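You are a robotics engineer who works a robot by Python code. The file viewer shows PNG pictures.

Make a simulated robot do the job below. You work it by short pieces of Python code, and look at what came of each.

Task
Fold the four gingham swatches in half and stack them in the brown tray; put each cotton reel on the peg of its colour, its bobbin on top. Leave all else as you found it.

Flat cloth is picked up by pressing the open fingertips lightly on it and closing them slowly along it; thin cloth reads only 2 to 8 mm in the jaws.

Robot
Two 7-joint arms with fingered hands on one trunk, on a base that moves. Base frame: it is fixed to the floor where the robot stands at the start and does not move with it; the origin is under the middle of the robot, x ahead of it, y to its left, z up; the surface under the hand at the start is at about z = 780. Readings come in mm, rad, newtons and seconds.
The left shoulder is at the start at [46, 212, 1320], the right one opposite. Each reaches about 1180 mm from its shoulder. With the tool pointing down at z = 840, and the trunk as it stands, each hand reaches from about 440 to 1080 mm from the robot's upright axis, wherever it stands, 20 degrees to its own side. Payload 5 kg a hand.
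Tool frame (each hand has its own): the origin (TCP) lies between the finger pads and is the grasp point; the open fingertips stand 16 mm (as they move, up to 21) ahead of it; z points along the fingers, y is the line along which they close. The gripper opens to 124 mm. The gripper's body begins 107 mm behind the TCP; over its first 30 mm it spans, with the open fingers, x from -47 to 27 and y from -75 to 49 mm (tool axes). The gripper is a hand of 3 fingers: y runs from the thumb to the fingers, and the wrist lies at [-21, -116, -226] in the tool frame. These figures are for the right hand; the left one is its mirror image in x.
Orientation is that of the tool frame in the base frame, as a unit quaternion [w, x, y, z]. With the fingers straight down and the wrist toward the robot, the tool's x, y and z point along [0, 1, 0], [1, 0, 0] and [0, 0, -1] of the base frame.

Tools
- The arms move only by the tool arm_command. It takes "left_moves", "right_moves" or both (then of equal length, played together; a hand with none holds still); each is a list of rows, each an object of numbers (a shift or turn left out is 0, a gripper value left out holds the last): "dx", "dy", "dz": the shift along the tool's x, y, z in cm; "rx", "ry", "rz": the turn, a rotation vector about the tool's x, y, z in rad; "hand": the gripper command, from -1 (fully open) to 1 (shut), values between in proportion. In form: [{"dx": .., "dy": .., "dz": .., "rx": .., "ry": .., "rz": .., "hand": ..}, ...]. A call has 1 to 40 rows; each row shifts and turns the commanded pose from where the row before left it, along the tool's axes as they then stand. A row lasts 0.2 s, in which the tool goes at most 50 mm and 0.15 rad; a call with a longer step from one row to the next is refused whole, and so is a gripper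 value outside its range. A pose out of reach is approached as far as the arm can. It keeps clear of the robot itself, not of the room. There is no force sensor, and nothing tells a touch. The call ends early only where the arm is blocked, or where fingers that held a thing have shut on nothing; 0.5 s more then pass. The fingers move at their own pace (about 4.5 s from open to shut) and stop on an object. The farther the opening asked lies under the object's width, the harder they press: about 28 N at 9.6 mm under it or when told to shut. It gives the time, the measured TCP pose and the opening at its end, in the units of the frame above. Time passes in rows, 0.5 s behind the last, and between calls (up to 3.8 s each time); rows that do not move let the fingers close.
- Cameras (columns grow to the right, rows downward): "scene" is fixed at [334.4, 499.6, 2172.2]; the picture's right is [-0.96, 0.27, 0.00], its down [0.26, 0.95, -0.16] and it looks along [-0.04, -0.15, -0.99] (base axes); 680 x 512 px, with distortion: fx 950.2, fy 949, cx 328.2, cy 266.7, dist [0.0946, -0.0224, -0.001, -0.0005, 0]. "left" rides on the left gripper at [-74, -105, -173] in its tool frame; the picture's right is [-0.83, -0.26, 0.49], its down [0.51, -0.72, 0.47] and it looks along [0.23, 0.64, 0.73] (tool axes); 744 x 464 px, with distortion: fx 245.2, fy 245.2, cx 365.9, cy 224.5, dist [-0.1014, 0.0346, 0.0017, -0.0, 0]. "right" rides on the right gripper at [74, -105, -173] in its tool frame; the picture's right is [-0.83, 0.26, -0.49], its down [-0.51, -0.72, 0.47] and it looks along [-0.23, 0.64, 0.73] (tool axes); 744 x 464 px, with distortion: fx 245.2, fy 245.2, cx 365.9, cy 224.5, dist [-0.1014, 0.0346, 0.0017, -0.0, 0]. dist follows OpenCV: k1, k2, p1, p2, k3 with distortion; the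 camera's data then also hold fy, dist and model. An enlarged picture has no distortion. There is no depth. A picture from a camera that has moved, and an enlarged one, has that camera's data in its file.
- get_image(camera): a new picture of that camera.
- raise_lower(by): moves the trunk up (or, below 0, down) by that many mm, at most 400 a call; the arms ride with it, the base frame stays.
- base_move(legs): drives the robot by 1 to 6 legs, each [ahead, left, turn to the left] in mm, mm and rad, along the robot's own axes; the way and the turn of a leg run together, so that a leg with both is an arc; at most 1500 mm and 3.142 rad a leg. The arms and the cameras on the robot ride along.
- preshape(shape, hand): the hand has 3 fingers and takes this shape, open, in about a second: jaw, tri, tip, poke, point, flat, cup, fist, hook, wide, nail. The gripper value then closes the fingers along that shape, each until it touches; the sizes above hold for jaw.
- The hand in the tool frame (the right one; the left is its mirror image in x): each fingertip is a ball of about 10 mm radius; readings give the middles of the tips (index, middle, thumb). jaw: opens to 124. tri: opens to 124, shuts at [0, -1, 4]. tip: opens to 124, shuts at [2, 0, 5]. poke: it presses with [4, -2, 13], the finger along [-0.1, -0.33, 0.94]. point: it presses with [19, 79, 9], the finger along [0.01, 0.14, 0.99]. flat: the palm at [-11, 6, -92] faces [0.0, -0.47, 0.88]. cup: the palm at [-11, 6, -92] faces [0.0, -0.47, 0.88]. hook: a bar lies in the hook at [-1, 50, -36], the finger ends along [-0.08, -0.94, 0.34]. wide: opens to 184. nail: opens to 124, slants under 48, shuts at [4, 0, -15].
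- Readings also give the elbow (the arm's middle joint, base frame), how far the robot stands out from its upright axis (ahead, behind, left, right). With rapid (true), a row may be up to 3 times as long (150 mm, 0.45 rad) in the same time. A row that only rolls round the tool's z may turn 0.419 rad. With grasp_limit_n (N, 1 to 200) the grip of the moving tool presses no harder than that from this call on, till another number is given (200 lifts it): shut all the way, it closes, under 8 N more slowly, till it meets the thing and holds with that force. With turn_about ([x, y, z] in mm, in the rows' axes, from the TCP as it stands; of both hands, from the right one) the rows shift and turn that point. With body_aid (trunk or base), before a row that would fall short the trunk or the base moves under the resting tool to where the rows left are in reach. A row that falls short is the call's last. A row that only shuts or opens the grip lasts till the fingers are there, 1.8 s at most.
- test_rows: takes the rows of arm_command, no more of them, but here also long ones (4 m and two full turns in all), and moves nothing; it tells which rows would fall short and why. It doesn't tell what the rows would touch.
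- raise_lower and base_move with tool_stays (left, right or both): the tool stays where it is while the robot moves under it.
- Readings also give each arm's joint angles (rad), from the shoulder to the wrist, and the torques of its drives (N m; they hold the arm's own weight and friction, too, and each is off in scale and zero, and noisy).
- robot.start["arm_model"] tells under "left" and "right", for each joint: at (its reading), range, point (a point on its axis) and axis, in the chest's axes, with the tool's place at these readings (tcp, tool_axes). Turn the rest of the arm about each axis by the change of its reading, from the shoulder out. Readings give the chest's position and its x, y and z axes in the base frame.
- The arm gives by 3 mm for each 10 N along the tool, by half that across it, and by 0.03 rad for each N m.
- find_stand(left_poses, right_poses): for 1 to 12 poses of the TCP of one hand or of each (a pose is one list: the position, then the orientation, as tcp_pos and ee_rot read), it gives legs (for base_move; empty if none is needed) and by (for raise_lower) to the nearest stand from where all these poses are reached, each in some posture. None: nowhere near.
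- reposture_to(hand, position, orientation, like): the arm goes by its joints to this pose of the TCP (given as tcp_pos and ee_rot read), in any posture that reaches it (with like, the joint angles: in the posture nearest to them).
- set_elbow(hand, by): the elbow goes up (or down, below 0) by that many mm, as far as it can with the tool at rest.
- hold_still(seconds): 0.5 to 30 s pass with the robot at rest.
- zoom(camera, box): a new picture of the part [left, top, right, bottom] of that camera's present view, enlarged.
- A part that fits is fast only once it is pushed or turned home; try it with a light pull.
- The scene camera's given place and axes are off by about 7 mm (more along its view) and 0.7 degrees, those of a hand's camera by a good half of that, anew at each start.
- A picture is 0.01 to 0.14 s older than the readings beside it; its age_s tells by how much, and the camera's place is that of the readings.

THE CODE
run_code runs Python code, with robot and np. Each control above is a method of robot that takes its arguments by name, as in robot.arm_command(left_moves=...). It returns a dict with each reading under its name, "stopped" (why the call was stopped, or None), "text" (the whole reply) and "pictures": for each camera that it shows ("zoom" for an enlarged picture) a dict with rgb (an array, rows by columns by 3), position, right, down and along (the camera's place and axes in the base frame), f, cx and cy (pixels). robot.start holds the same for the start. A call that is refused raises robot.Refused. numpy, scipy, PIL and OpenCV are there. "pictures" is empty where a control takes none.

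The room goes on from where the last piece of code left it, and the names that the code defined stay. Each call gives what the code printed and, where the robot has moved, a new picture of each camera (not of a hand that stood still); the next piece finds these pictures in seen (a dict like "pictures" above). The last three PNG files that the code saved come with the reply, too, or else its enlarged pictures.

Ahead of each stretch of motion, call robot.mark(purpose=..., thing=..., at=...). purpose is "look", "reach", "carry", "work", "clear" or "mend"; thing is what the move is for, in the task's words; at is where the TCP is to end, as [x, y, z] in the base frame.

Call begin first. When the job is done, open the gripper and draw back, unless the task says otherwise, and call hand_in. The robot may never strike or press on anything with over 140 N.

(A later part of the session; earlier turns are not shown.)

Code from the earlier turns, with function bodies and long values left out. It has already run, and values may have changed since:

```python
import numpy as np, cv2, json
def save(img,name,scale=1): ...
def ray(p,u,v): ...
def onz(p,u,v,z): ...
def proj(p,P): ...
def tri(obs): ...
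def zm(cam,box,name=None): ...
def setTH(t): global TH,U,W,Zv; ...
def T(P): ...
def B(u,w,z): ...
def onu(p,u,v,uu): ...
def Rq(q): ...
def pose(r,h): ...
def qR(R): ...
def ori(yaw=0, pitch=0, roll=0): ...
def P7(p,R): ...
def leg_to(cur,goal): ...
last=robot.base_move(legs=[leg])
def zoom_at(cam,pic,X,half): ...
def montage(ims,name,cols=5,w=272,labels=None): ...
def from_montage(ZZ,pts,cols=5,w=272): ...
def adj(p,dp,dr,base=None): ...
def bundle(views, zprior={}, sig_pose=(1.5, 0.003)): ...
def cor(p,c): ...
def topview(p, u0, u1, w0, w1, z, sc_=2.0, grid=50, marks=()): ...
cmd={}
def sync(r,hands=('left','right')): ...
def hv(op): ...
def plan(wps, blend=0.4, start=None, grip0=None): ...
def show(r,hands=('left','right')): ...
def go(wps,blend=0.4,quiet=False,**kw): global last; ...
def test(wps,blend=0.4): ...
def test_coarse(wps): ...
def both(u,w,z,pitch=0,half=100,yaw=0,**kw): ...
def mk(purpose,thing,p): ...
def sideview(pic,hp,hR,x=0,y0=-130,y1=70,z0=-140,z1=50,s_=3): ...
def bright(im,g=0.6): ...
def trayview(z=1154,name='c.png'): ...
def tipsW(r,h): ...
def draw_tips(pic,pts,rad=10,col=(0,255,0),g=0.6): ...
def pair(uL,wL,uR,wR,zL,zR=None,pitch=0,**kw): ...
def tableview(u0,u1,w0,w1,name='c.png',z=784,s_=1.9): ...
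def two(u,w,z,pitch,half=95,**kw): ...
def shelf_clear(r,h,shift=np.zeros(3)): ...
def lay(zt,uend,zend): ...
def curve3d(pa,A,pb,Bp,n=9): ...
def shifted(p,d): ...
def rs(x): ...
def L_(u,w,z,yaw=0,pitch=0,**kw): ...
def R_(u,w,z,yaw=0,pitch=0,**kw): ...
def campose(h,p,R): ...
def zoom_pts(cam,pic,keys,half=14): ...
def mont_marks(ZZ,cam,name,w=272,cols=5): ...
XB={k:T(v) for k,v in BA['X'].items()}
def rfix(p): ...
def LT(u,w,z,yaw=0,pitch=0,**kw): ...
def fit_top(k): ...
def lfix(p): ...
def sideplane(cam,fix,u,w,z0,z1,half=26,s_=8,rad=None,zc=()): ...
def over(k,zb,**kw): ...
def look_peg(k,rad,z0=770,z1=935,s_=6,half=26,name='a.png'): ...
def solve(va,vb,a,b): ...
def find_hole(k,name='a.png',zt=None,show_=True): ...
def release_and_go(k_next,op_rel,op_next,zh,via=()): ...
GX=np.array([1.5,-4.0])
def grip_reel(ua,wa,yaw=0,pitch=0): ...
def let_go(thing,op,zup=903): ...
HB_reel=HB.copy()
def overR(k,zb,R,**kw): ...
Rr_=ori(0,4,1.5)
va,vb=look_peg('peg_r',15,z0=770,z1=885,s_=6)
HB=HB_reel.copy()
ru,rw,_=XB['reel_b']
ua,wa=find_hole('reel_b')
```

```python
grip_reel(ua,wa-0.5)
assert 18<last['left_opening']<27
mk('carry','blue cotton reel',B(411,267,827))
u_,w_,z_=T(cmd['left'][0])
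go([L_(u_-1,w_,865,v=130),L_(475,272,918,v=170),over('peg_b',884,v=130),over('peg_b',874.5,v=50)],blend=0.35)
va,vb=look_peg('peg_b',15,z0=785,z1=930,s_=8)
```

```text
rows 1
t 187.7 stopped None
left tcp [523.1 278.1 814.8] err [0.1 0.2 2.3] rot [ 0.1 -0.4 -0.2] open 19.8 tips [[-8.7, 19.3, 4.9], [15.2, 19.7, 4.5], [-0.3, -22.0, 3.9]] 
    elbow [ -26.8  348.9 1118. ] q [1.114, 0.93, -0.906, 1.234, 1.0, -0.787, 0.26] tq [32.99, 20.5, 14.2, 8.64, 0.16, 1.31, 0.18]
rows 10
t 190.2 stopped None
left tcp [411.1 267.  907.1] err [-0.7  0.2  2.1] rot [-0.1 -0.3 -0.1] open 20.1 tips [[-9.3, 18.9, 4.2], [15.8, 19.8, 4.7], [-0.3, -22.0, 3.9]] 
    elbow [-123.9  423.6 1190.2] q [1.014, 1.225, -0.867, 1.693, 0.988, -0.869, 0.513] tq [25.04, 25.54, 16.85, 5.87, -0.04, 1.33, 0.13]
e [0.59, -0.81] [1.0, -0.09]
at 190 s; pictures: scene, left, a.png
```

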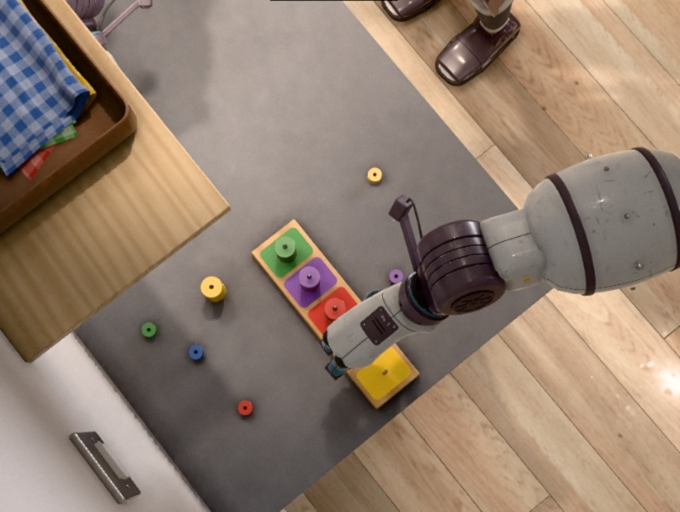

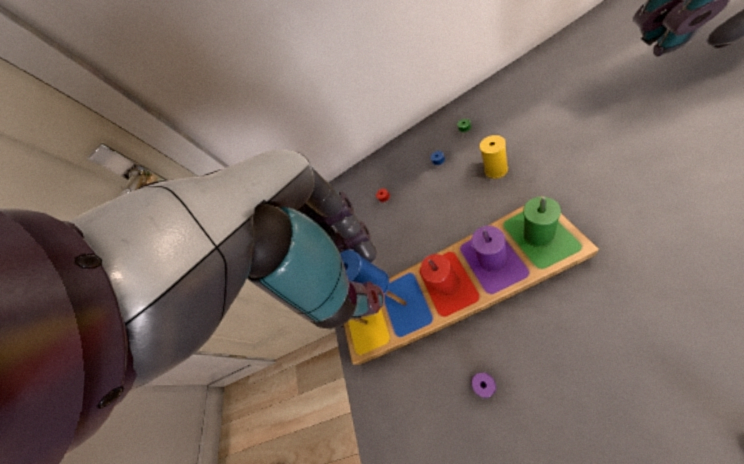

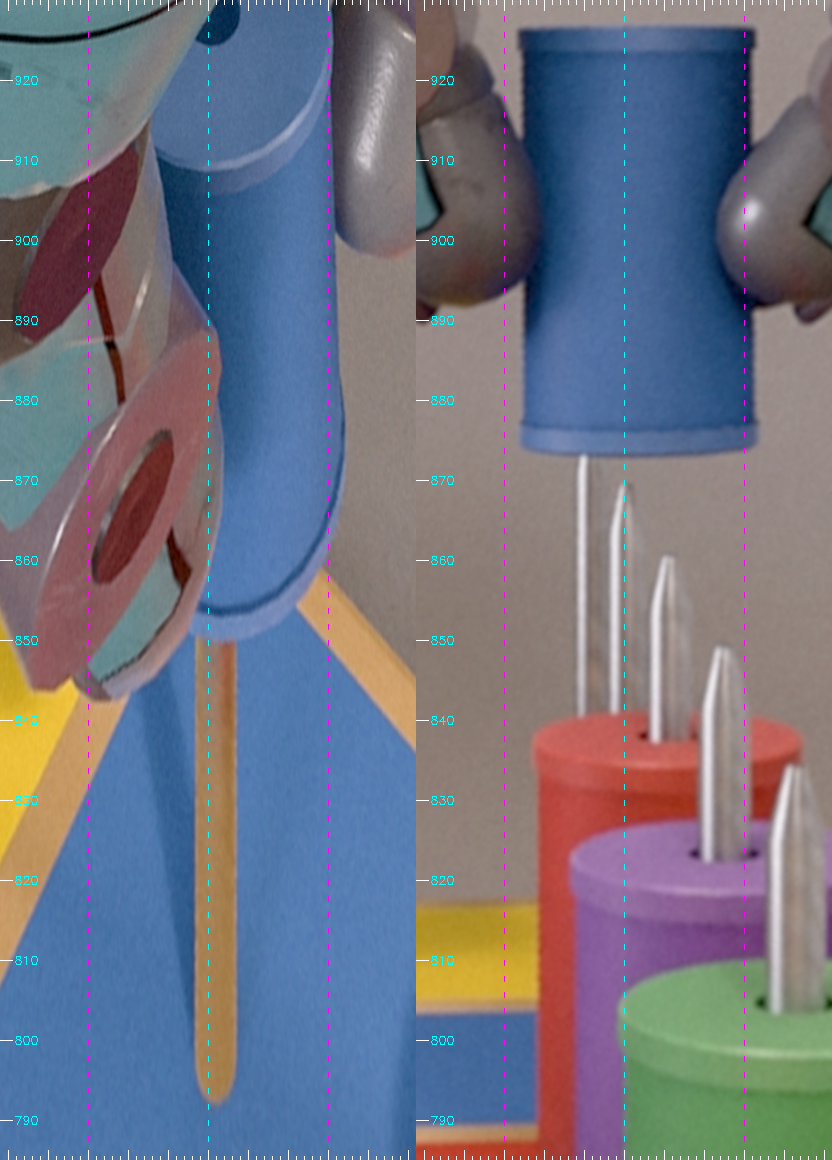

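```python
HB[:2]+=np.array([1.65,0.5]); Rr_=ori(0,0,2.0)
go([overR('peg_b',872,Rr_,t=0.4),overR('peg_b',858,Rr_,v=35),overR('peg_b',804,Rr_,v=80),overR('peg_b',796.6,Rr_,v=30)],blend=0.15)
va,vb=look_peg('peg_b',15,z0=770,z1=885,s_=6)
```

```text
rows 10
t 192.7 stopped None
left tcp [409.9 266.5 829.8] err [-0.3  0.2  2.7] rot [-0.  -0.1 -0.2] open 20.3 tips [[-9.3, 18.9, 4.2], [15.8, 19.8, 4.7], [-0.3, -22.0, 3.9]] 
    elbow [-116.4  411.5 1160.9] q [0.963, 1.168, -0.922, 1.625, 0.867, -0.789, 0.553] tq [24.57, 25.4, 16.1, 6.75, -0.18, 0.94, 0.14]
e [0.62, -0.79] [1.0, -0.09]
at 193 s; pictures: scene, left, a.png
```

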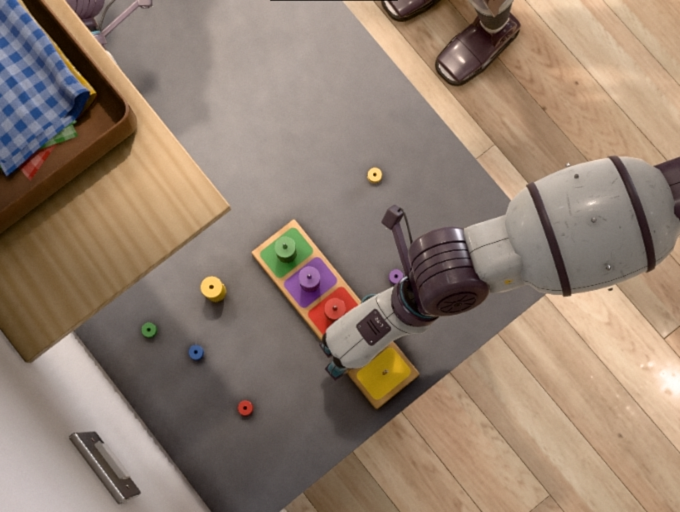

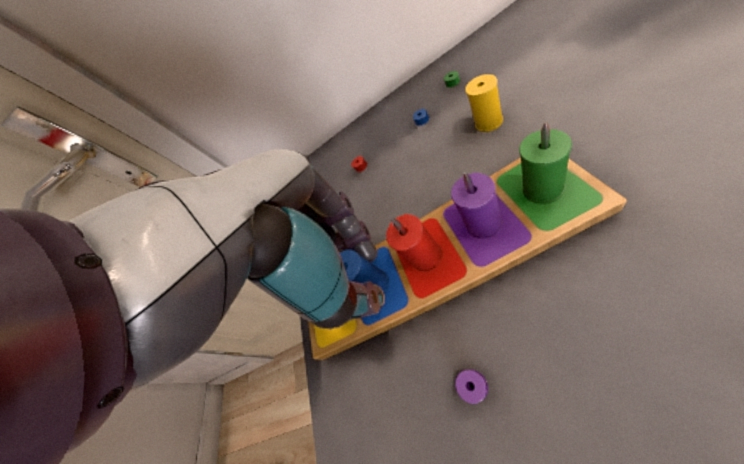

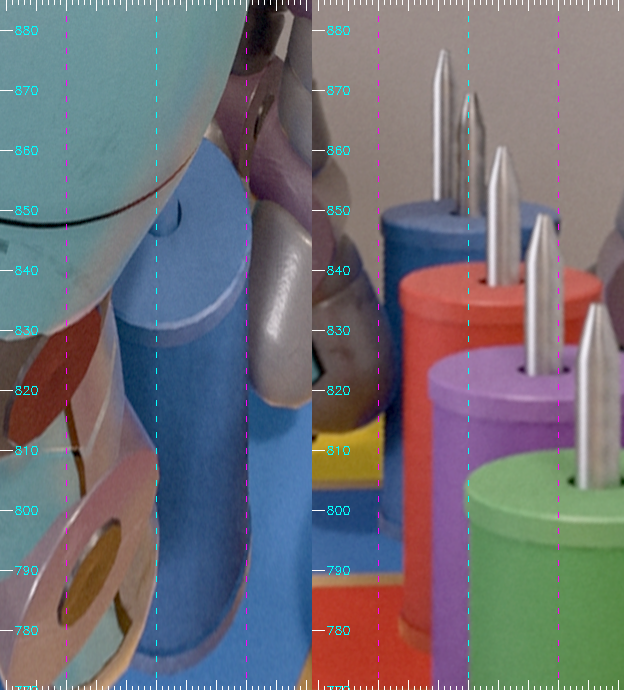

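```python
HB=HB_reel+np.array([0.8,0,0])
let_go('blue cotton reel',50)
ru,rw,_=XB['reel_y']
mk('reach','yellow cotton reel',B(ru,rw,813))
go([LT(492,210,903),LT(ru+GX[0],145,835,v=180),LT(ru+GX[0],112,816,v=110)],blend=0.3)
ua,wa=find_hole('reel_y')
```

```text
rows 9
t 198.1 stopped None
left tcp [525.9 114.6 817.4] err [-0.3 -0.3  1.9] rot [-0.1 -0.2 -0.1] open 48.6 tips [[-7.5, 35.5, 4.5], [16.2, 34.1, 4.6], [0.1, -35.5, 4.2]] 
    elbow [   2.8  307.3 1089. ] q [1.115, 0.808, -0.942, 1.419, 0.726, -0.937, 0.59] tq [34.17, 15.68, 14.71, 10.11, -0.21, 1.22, 0.31]
reel_y seen at 523.1 77.8 off 0.2 0.3
at 198 s; pictures: scene, left, a.png
```

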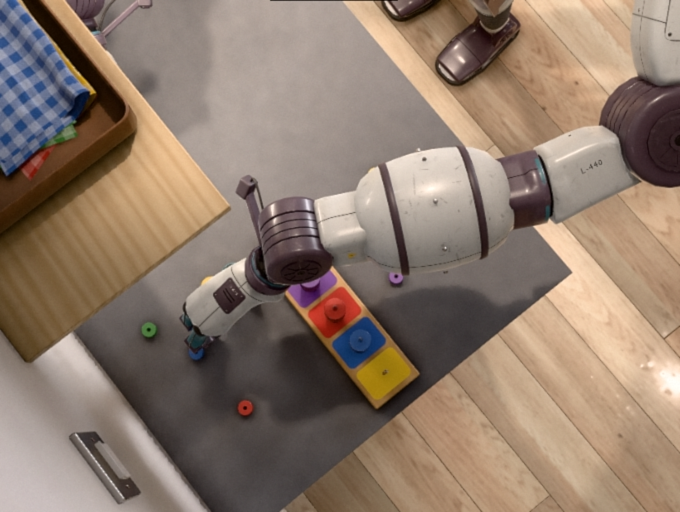

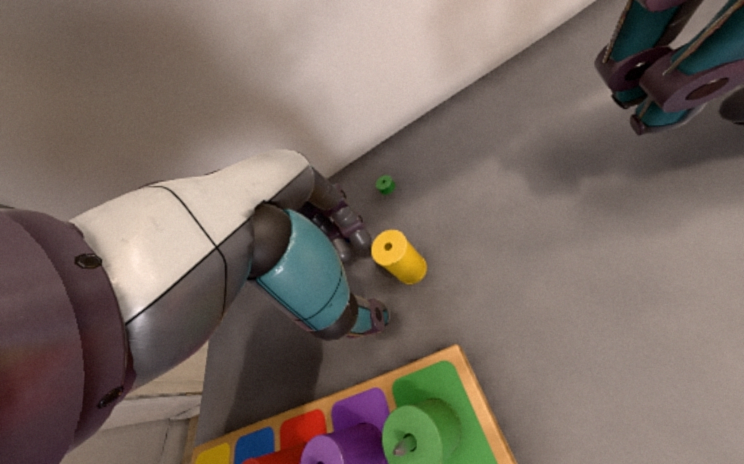

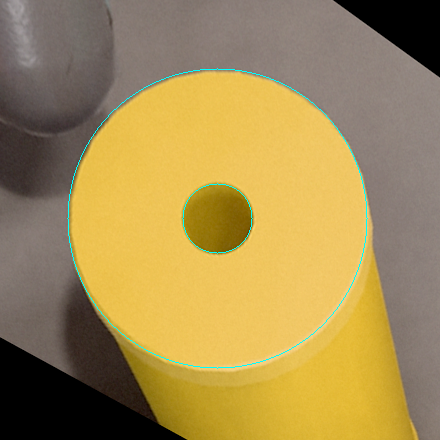

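```python
go([LT(ua+0.8,wa-3.5,813,v=80)],blend=0.2,quiet=True)
go([dict(gl=1.0,t=0.2)],blend=0.02,grasp_limit_n=8)
assert 18<last['left_opening']<27
mk('carry','yellow cotton reel',B(412,323,827))
u_,w_,z_=T(cmd['left'][0])
go([L_(u_,w_+3,827,v=70),L_(u_-3,150,855,v=180),L_(480,275,920,v=200),over('peg_y',884,v=140),over('peg_y',874.5,v=50)],blend=0.3)
va,vb=look_peg('peg_y',15,z0=785,z1=930,s_=8)
```

```text
rows 1
t 201.3 stopped None
left tcp [524.8  77.8 814.7] err [-0.9  0.6  2.2] rot [-0.1 -0.2 -0.1] open 23.0 tips [[-8.2, 21.7, 4.9], [15.5, 20.3, 4.6], [-1.3, -21.1, 2.9]] 
    elbow [  12.3  294.4 1082.1] q [1.124, 0.773, -0.967, 1.443, 0.677, -0.967, 0.653] tq [34.77, 13.49, 14.66, 9.67, -0.23, 1.21, 0.11]
rows 13
t 204.5 stopped None
left tcp [410.8 323.4 907.1] err [-1.   0.4  2.1] rot [-0.1 -0.2 -0.1] open 21.1 tips [[-7.8, 20.6, 5.5], [14.7, 19.0, 5.2], [-0.7, -21.4, 3.8]] 
    elbow [-135.   430.6 1204. ] q [1.012, 1.264, -0.871, 1.602, 1.103, -0.806, 0.377] tq [24.32, 28.39, 17.42, 5.13, -0.11, 1.31, 0.2]
e [0.58, -0.81] [1.0, -0.09]
at 204 s; pictures: scene, left, a.png
```

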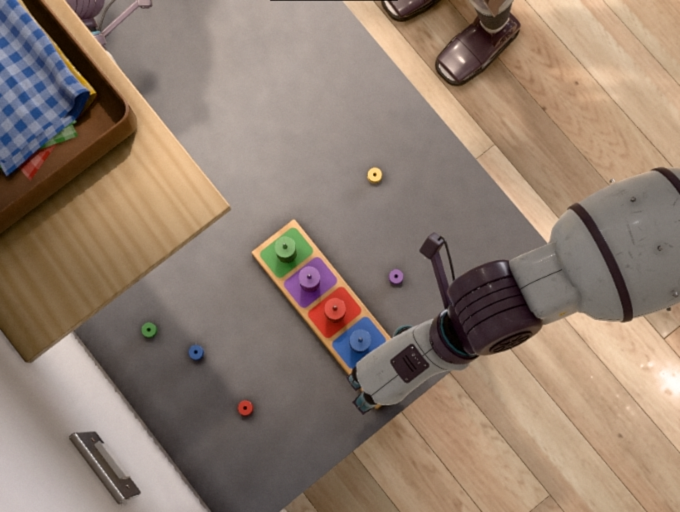

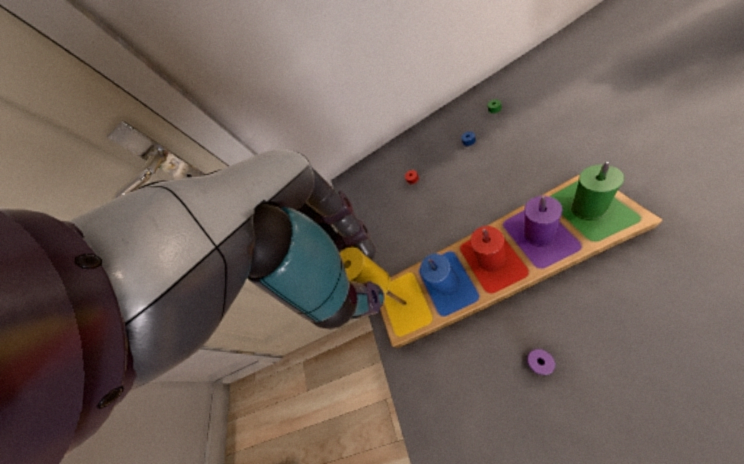

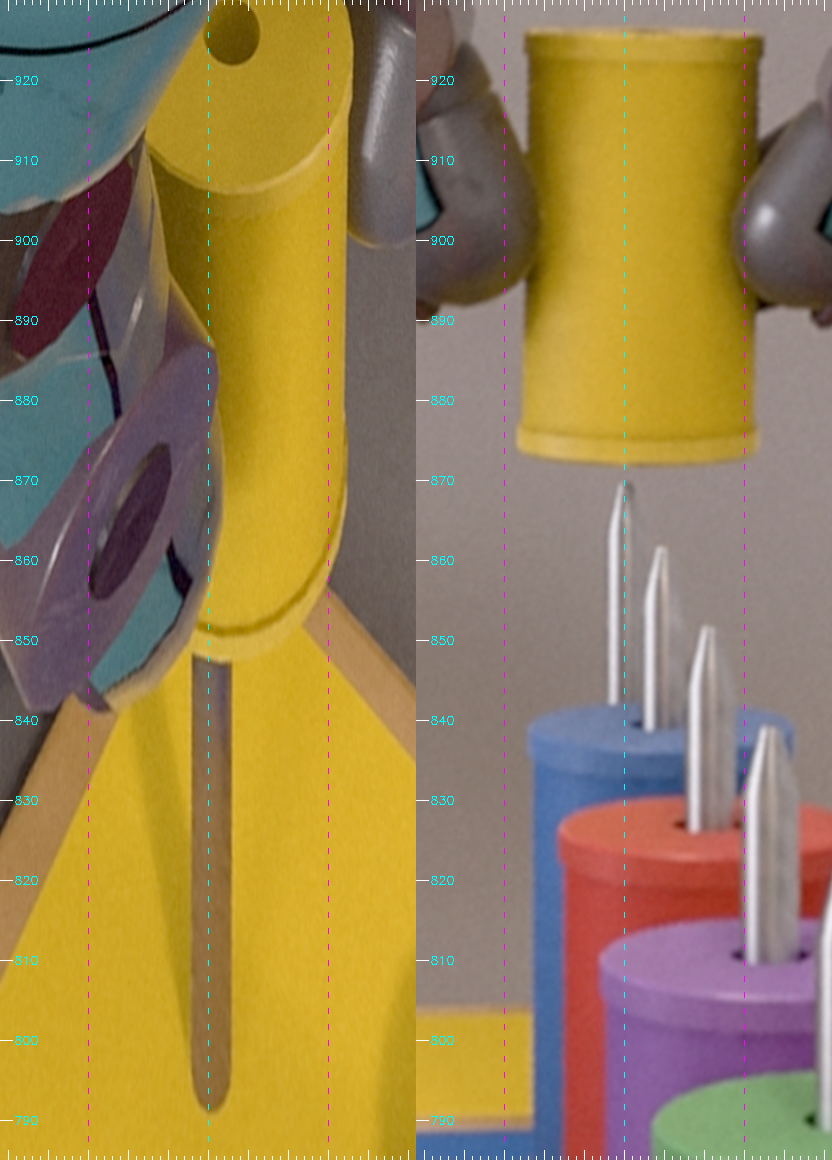

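```python
d=solve(va,vb,2.2,1.8); print(d); HB[:2]+=d
go([over('peg_y',872,t=0.4),over('peg_y',858,v=35),over('peg_y',804,v=80),over('peg_y',797.2,v=30)],blend=0.15)
va,vb=look_peg('peg_y',15,z0=770,z1=885,s_=6)
```

```text
[ 1.7 -1.5]
rows 10
t 206.9 stopped None
left tcp [409.2 324.6 830.6] err [-0.9  0.1  2.9] rot [-0.1 -0.3 -0.1] open 21.3 tips [[-7.8, 20.6, 5.5], [14.7, 19.0, 5.2], [-0.7, -21.4, 3.8]] 
    elbow [-128.3  418.9 1172. ] q [0.939, 1.203, -0.888, 1.52, 1.047, -0.703, 0.374] tq [24.15, 28.47, 15.81, 5.31, -0.06, 1.18, 0.17]
e [0.57, -0.82] [1.0, -0.09]
at 207 s; pictures: scene, left, a.png
```

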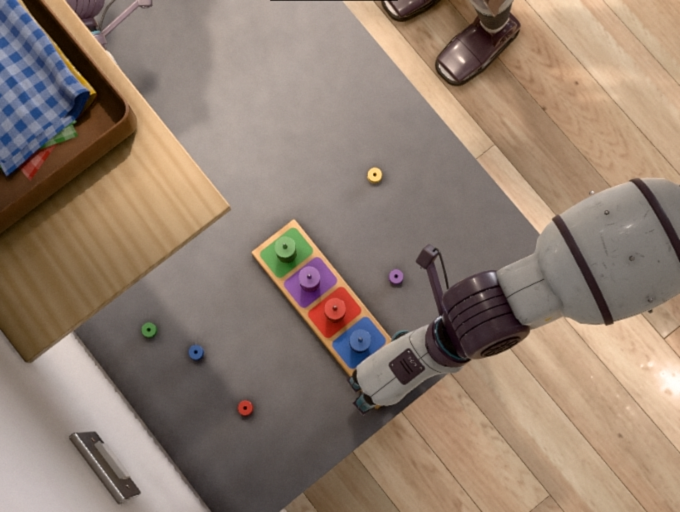

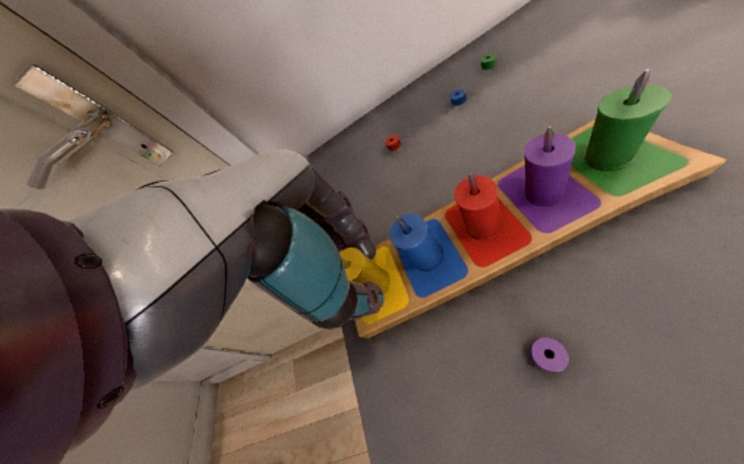

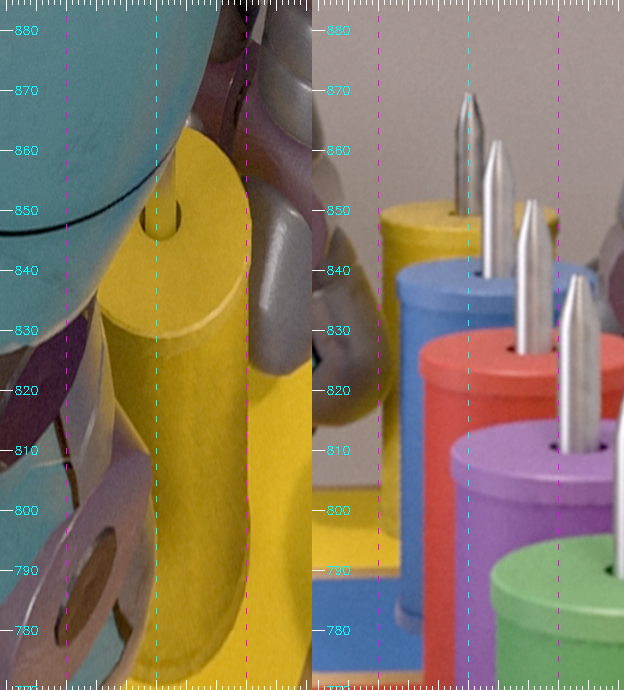

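```python
let_go('yellow cotton reel',38)
bu,bw,_=XB['bob_p']
mk('reach','purple bobbin',B(bu,bw,796))
go([LT(325,250,900,0,2,gl=hv(33)),LT(bu+1,bw-3.5,860,0,2,v=170),LT(bu+1,bw-3.5,818,0,2,v=110)],blend=0.3)
ua,wa=find_hole('bob_p')
```

```text
rows 8
t 211.8 stopped None
left tcp [306.2 227.1 819.5] err [-0.8 -0.6  2. ] rot [-0.1 -0.2 -0.1] open 33.2 tips [[-9.3, 25.4, 5.2], [15.8, 25.1, 5.7], [-0.7, -26.8, 3.4]] 
    elbow [-182.6  442.  1203.1] q [0.754, 1.335, -0.904, 1.913, 0.641, -0.698, 0.899] tq [18.81, 30.5, 16.09, 6.72, -0.35, 1.0, 0.17]
bob_p seen at 305.6 226.9 off 1.5 -1.5
at 212 s; pictures: scene, left, a.png
```

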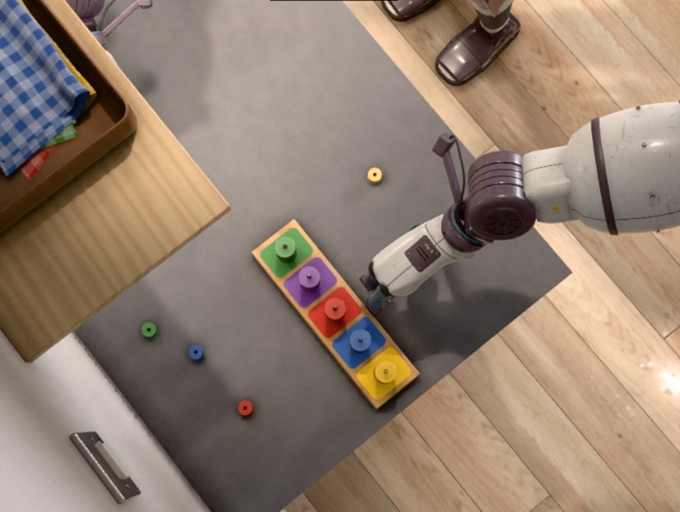

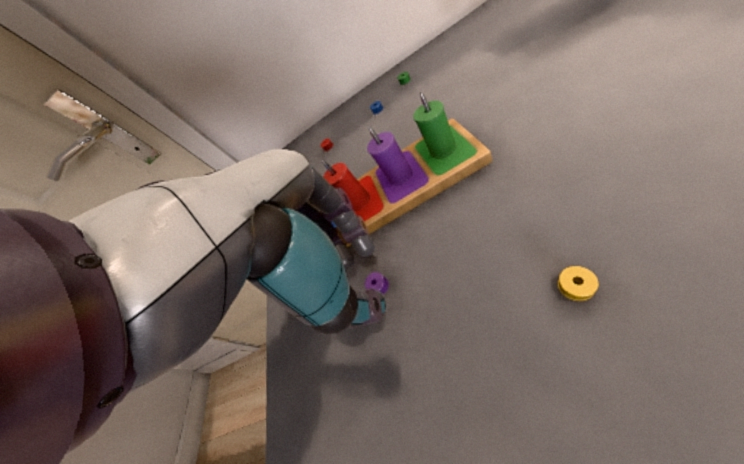

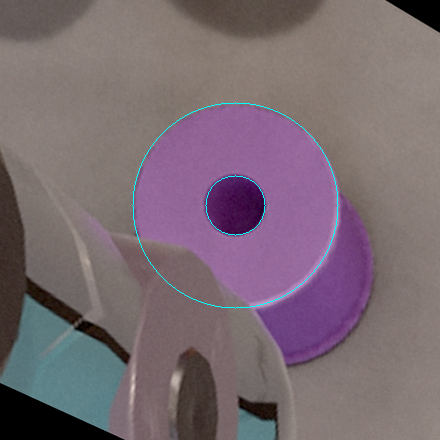

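```python
go([LT(ua+0.5,wa-3.3,796,0,2,v=45)],blend=0.15)
a=sideplane('right',rfix,XB['bob_p'][0],XB['bob_p'][1],770,830,half=50,s_=10,rad=10.3); save(a['im'],'a.png')
```

```text
rows 4
t 212.9 stopped None
left tcp [307.5 226.4 799.5] err [-0.5 -0.   4. ] rot [-0.1 -0.2 -0.1] open 33.2 tips [[-9.3, 25.4, 5.2], [15.8, 25.1, 5.7], [-0.7, -26.8, 3.4]] 
    elbow [-179.3  437.3 1190. ] q [0.737, 1.307, -0.908, 1.881, 0.613, -0.682, 0.902] tq [18.29, 29.35, 14.2, 6.23, -0.13, 0.85, 0.05]
at 213 s; pictures: scene, left, a.png
```

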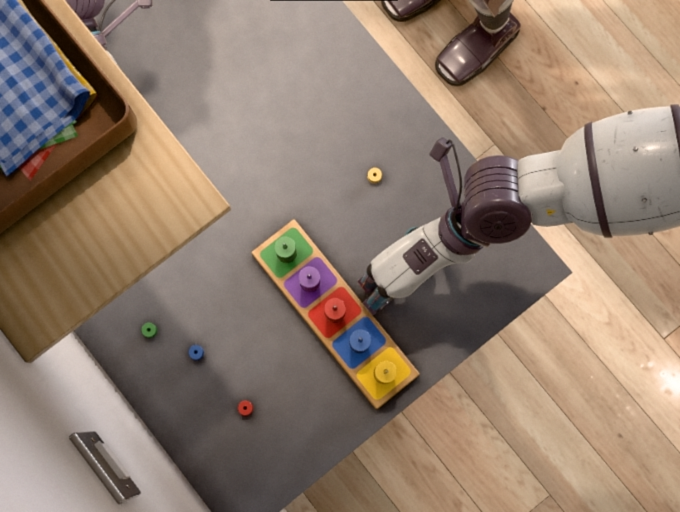

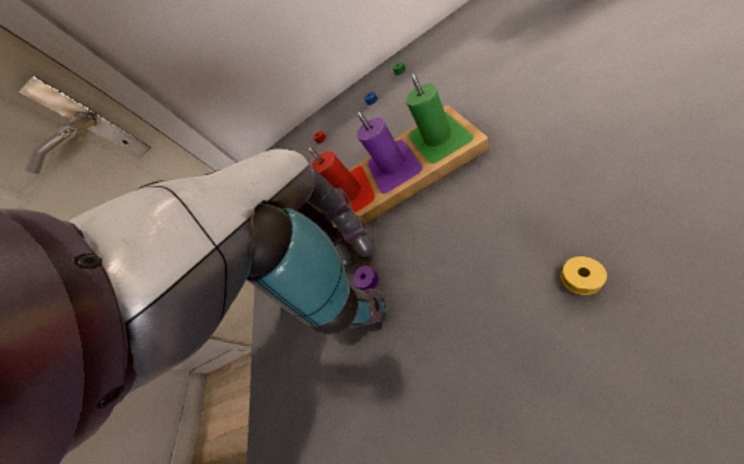

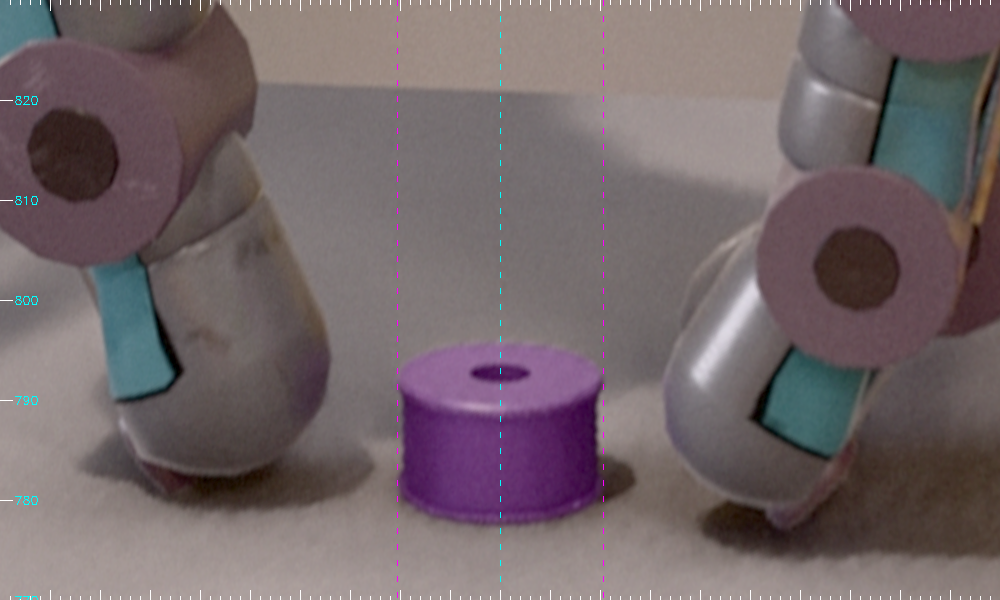

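```python
go([LT(ua+0.5,wa-3.3,797,0,2,t=0.2,gl=1.0),dict(t=0.4)],blend=0.02,grasp_limit_n=8)
a=sideplane('right',rfix,XB['bob_p'][0],XB['bob_p'][1],770,830,half=50,s_=10,rad=10.3); save(a['im'],'a.png')
save(bright(zm('left',[335,235,400,315])['rgb'],0.75),'b.png')
```

```text
rows 3
t 214.9 stopped None
left tcp [307.4 226.2 799.3] err [-0.5 -0.2  2.8] rot [-0.1 -0.2 -0.1] open 9.7 tips [[-8.6, 14.5, 4.6], [14.2, 13.0, 5.3], [-0.8, -17.0, 4.0]] 
    elbow [-179.3  437.3 1190. ] q [0.737, 1.307, -0.908, 1.883, 0.611, -0.682, 0.904] tq [18.26, 30.11, 15.1, 6.71, -0.28, 0.88, 0.17]
at 215 s; pictures: scene, left, a.png, b.png
```

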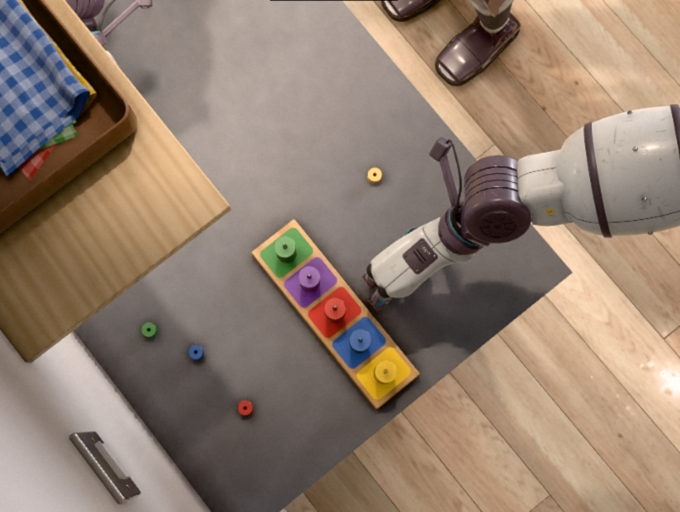

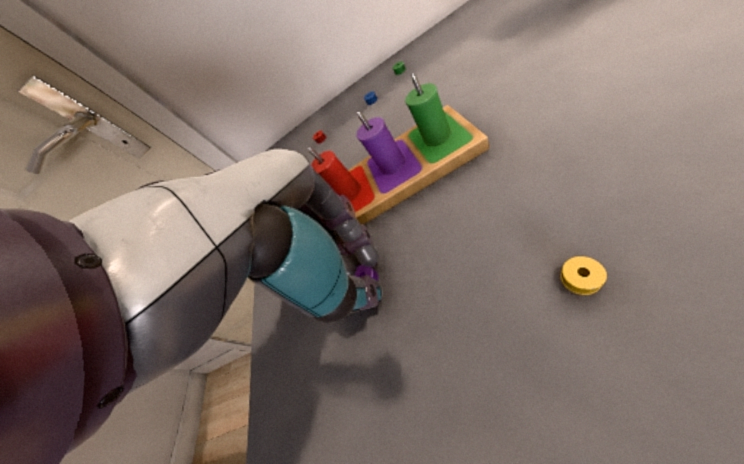

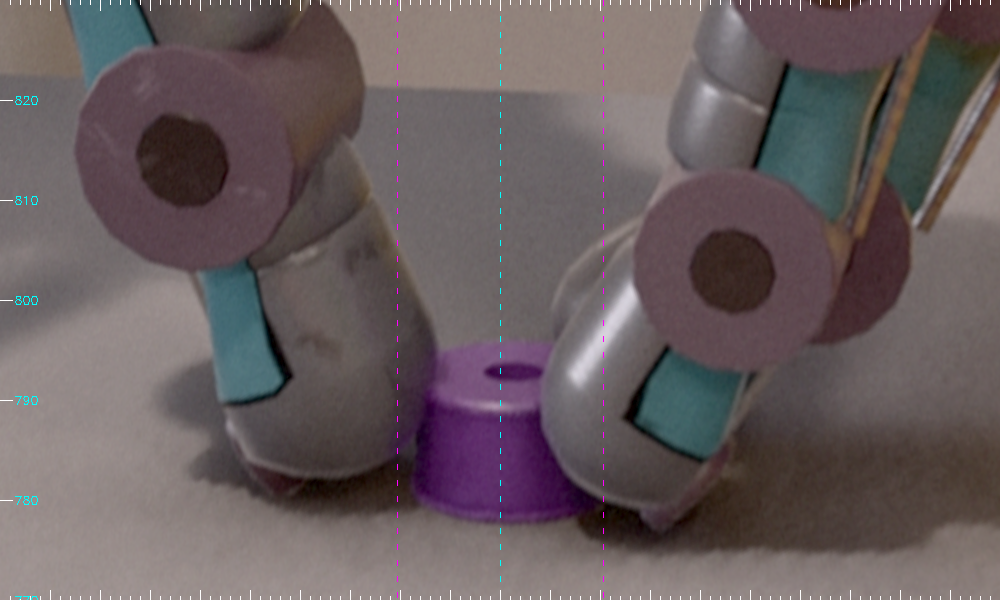

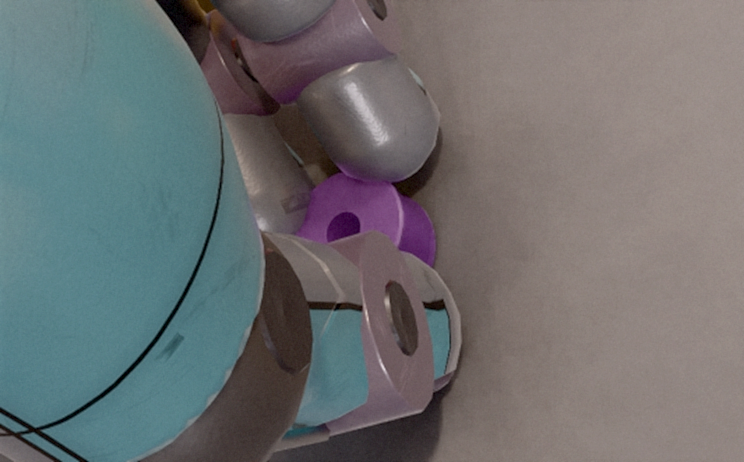

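```python
HB=np.array([-0.9,0.5,-15.3])
mk('carry','purple bobbin',B(408,156,865))
u_,w_,z_=T(cmd['left'][0])
go([L_(u_,w_,812,0,2,v=45),L_(u_+15,w_-15,880,0,2,v=150),L_(375,175,903,0,2,v=150),over('peg_p',882,pitch=2,v=110),over('peg_p',874,pitch=2,v=45)],blend=0.3)
va,vb=look_peg('peg_p',10.3,z0=825,z1=900,s_=12,half=22)
```

```text
rows 11
t 217.6 stopped None
left tcp [407.5 156.8 891.7] err [-0.8  0.7  2.4] rot [-0.1 -0.2  0. ] open 9.7 tips [[-8.6, 14.5, 4.6], [14.2, 13.0, 5.3], [-0.8, -17.0, 4.0]] 
    elbow [ -98.7  399.  1150. ] q [0.984, 1.115, -0.874, 1.833, 0.742, -0.974, 0.752] tq [26.38, 23.06, 16.39, 8.19, -0.43, 1.18, 0.19]
e [0.55, -0.84] [0.99, -0.12]
at 218 s; pictures: scene, left, a.png
```

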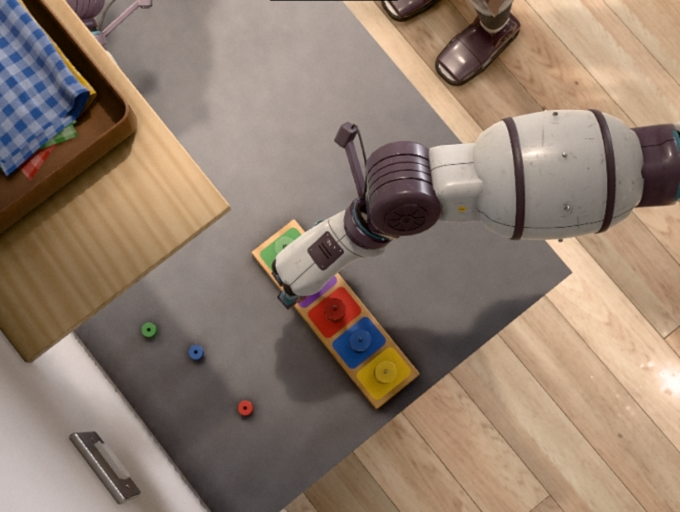

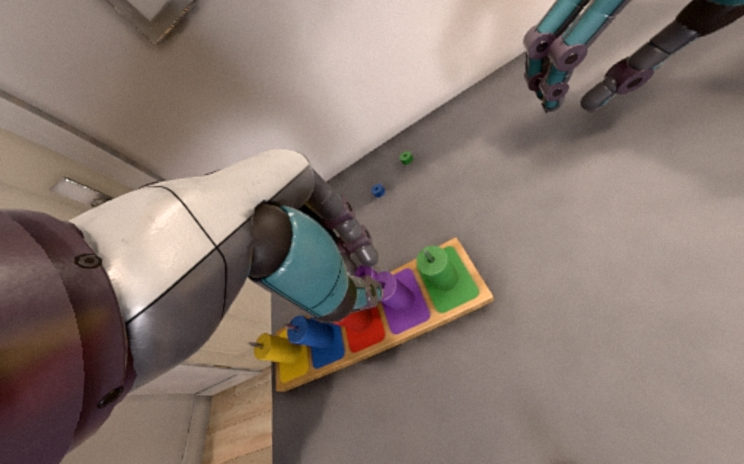

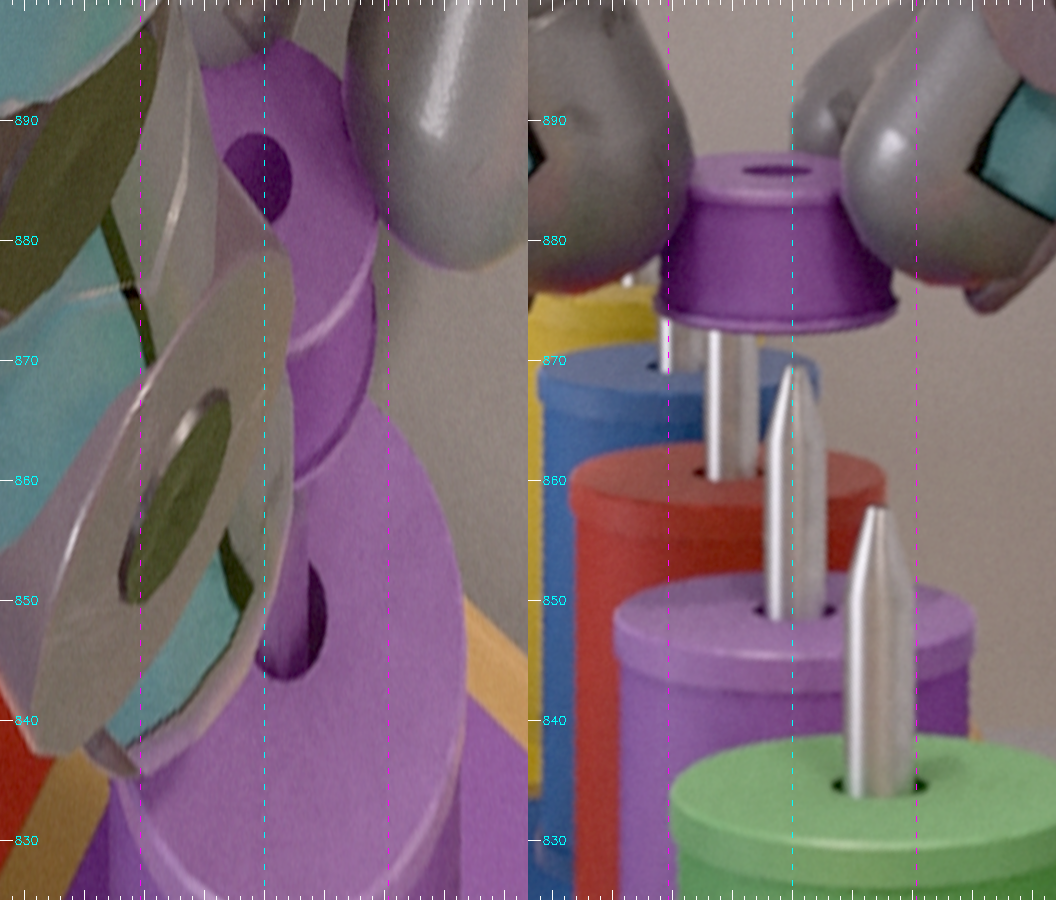

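```python
d=solve(va,vb,-2.05,-1.65); print(d); HB[:2]+=d
go([over('peg_p',870.5,pitch=2,t=0.4)],blend=0.1)
va,vb=look_peg('peg_p',10.3,z0=835,z1=895,s_=12,half=22)
```

```text
[-1.5  1.5]
rows 3
t 218.5 stopped None
left tcp [408.4 154.6 888.3] err [-1.3  0.   2.5] rot [-0.1 -0.2  0. ] open 9.7 tips [[-8.6, 14.5, 4.6], [14.2, 13.0, 5.3], [-0.8, -17.0, 4.0]] 
    elbow [ -96.9  398.3 1146.9] q [0.983, 1.108, -0.876, 1.829, 0.735, -0.972, 0.754] tq [25.73, 22.12, 16.39, 8.08, -0.57, 1.05, 0.21]
e [0.56, -0.83] [0.99, -0.12]
at 218 s; pictures: scene, left, a.png
```

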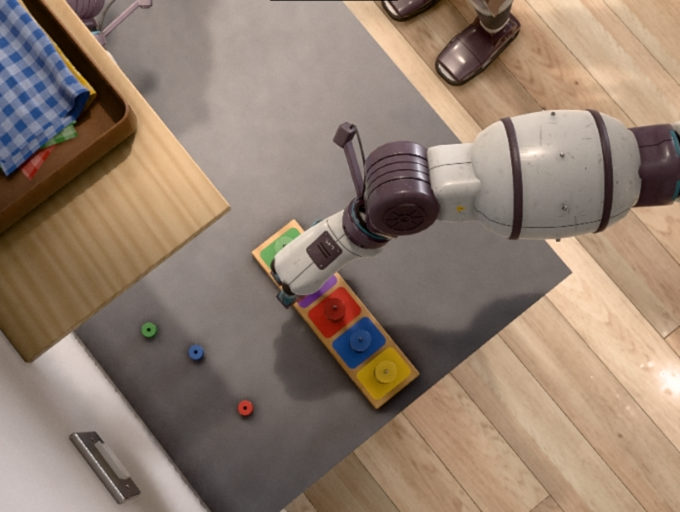

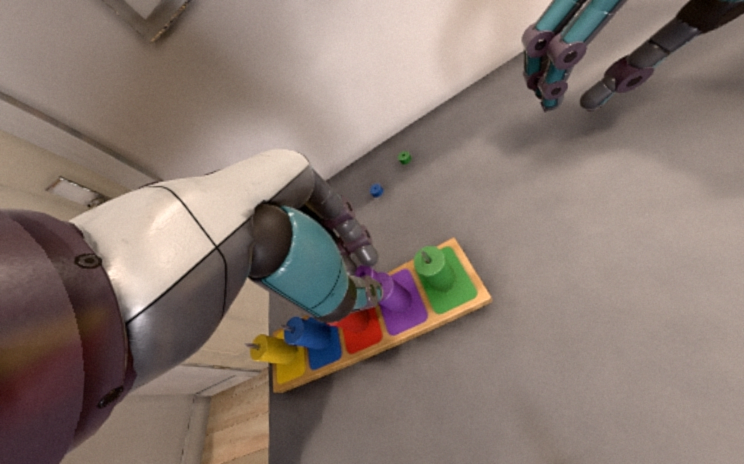

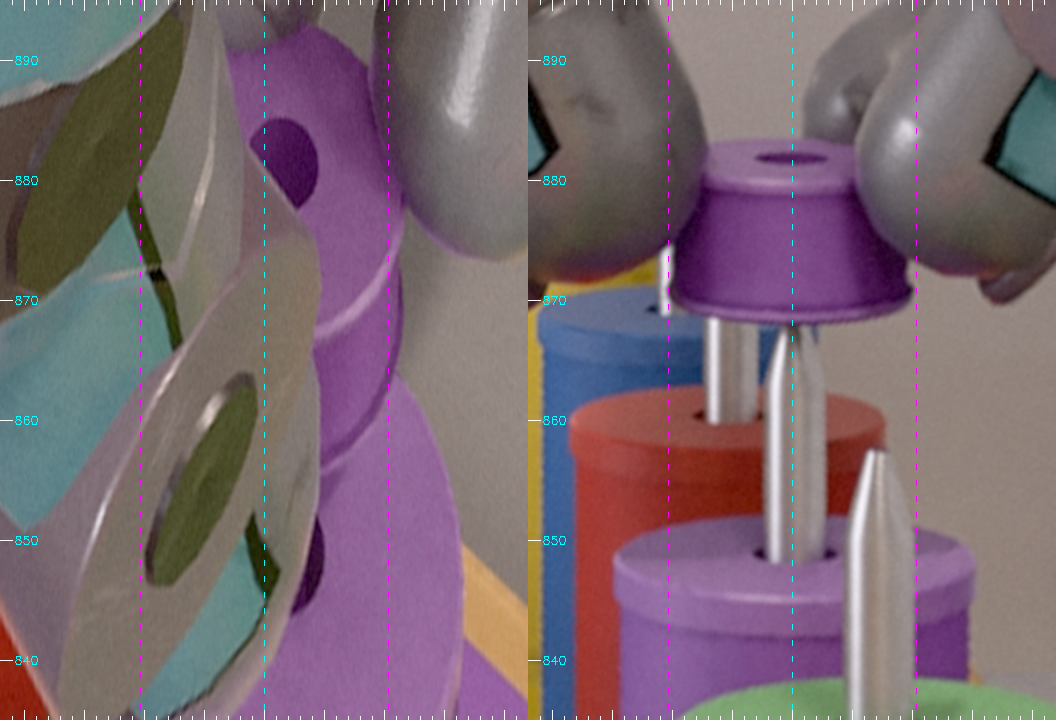

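```python
HB[:2]+=solve(va,vb,0.2,-0.35)
go([over('peg_p',849.0,pitch=2,v=28)],blend=0.15)
va,vb=look_peg('peg_p',10.3,z0=825,z1=885,s_=10,half=26)
```

```text
rows 5
t 219.9 stopped None
left tcp [409.  155.3 867.3] err [-1.1  0.2  3. ] rot [-0.1 -0.2  0. ] open 8.7 tips [[-8.6, 14.5, 4.6], [16.7, 12.7, 5.8], [-1.0, -17.0, 3.6]] 
    elbow [ -96.7  396.2 1142.1] q [0.976, 1.1, -0.902, 1.805, 0.712, -0.937, 0.766] tq [24.5, 21.76, 16.26, 7.8, -0.46, 1.21, 0.18]
e [0.56, -0.83] [0.99, -0.12]
at 220 s; pictures: scene, left, a.png
```

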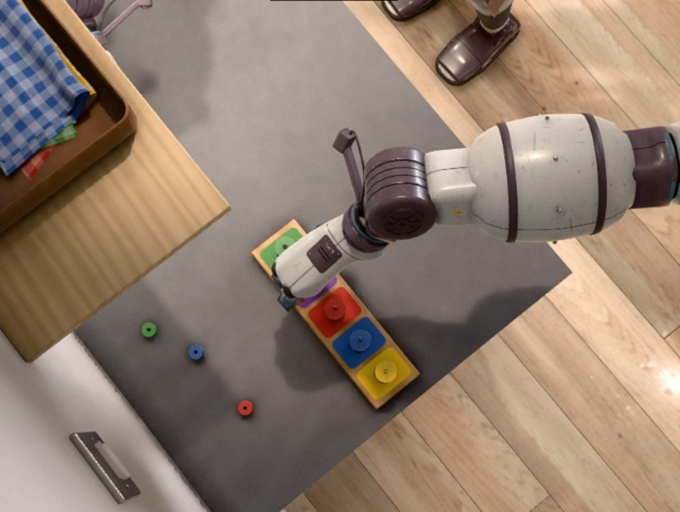

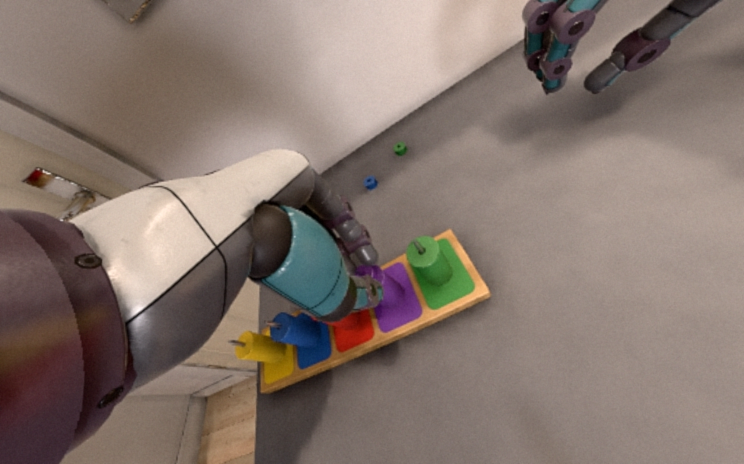

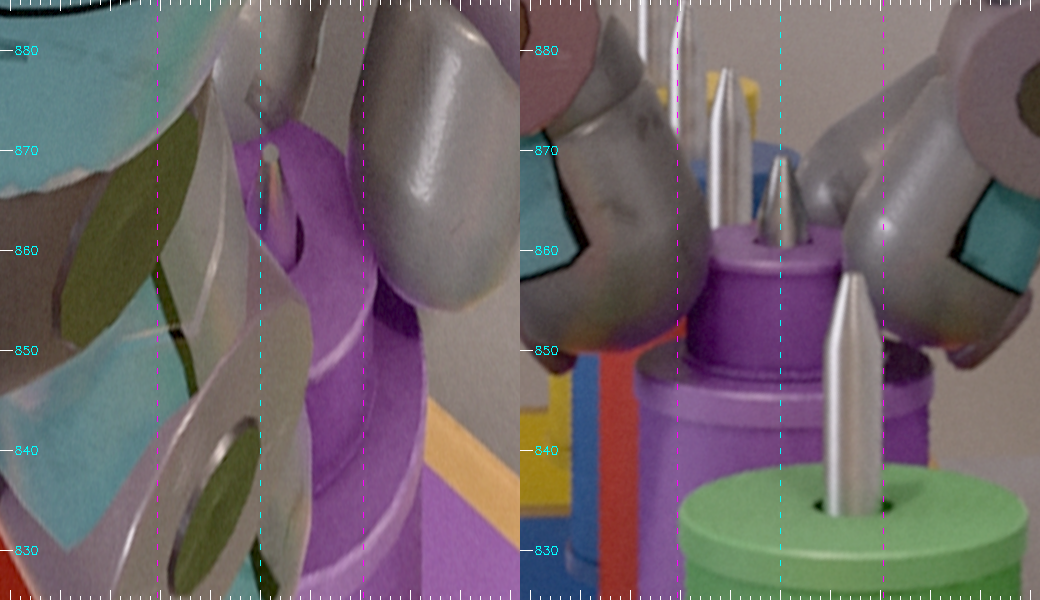

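```python
HB_bob=HB.copy(); print(HB_bob)
def let_go_bob(thing):
    u_,w_,z_=T(cmd['left'][0]); R=cmd['left'][1]
    mk('clear',thing,B(u_,w_,900))
    go([dict(left=(B(u_,w_,z_),R),t=0.6,gl=hv(33)),dict(left=(B(u_,w_,z_+12),R),v=60),dict(left=(B(u_,w_,900),R),v=130)],blend=0.2,quiet=True)
let_go_bob('purple bobbin')
bu,bw,_=XB['bob_y']
mk('reach','yellow bobbin',B(bu,bw,797))
go([LT(320,120,897,0,2),LT(bu+2,bw-5,850,0,2,v=200),LT(bu+2,bw-5,818,0,2,v=110)],blend=0.3)
ua,wa=find_hole('bob_y')
a=sideplane('right',rfix,XB['peg_p'][0],XB['peg_p'][1],825,885,half=30,s_=8,rad=10.3); save(a['im'],'b.png')
```

```text
[ -2.8   1.5 -15.3]
rows 8
t 224.8 stopped None
left tcp [233.5  88.  818.6] err [-1.1 -0.4  1.1] rot [-0.1 -0.2 -0.1] open 29.8 tips [[-8.4, 25.6, 4.9], [15.6, 27.3, 5.2], [-1.5, -26.6, 3.7]] 
    elbow [-176.   427.  1158.9] q [0.688, 1.244, -0.929, 2.197, 0.351, -0.981, 1.173] tq [17.1, 24.95, 12.6, 10.86, -0.88, 0.67, 0.12]
bob_y seen at 232.7 89.0 off 2.0 -1.5
at 225 s; pictures: scene, left, a.png, b.png
```

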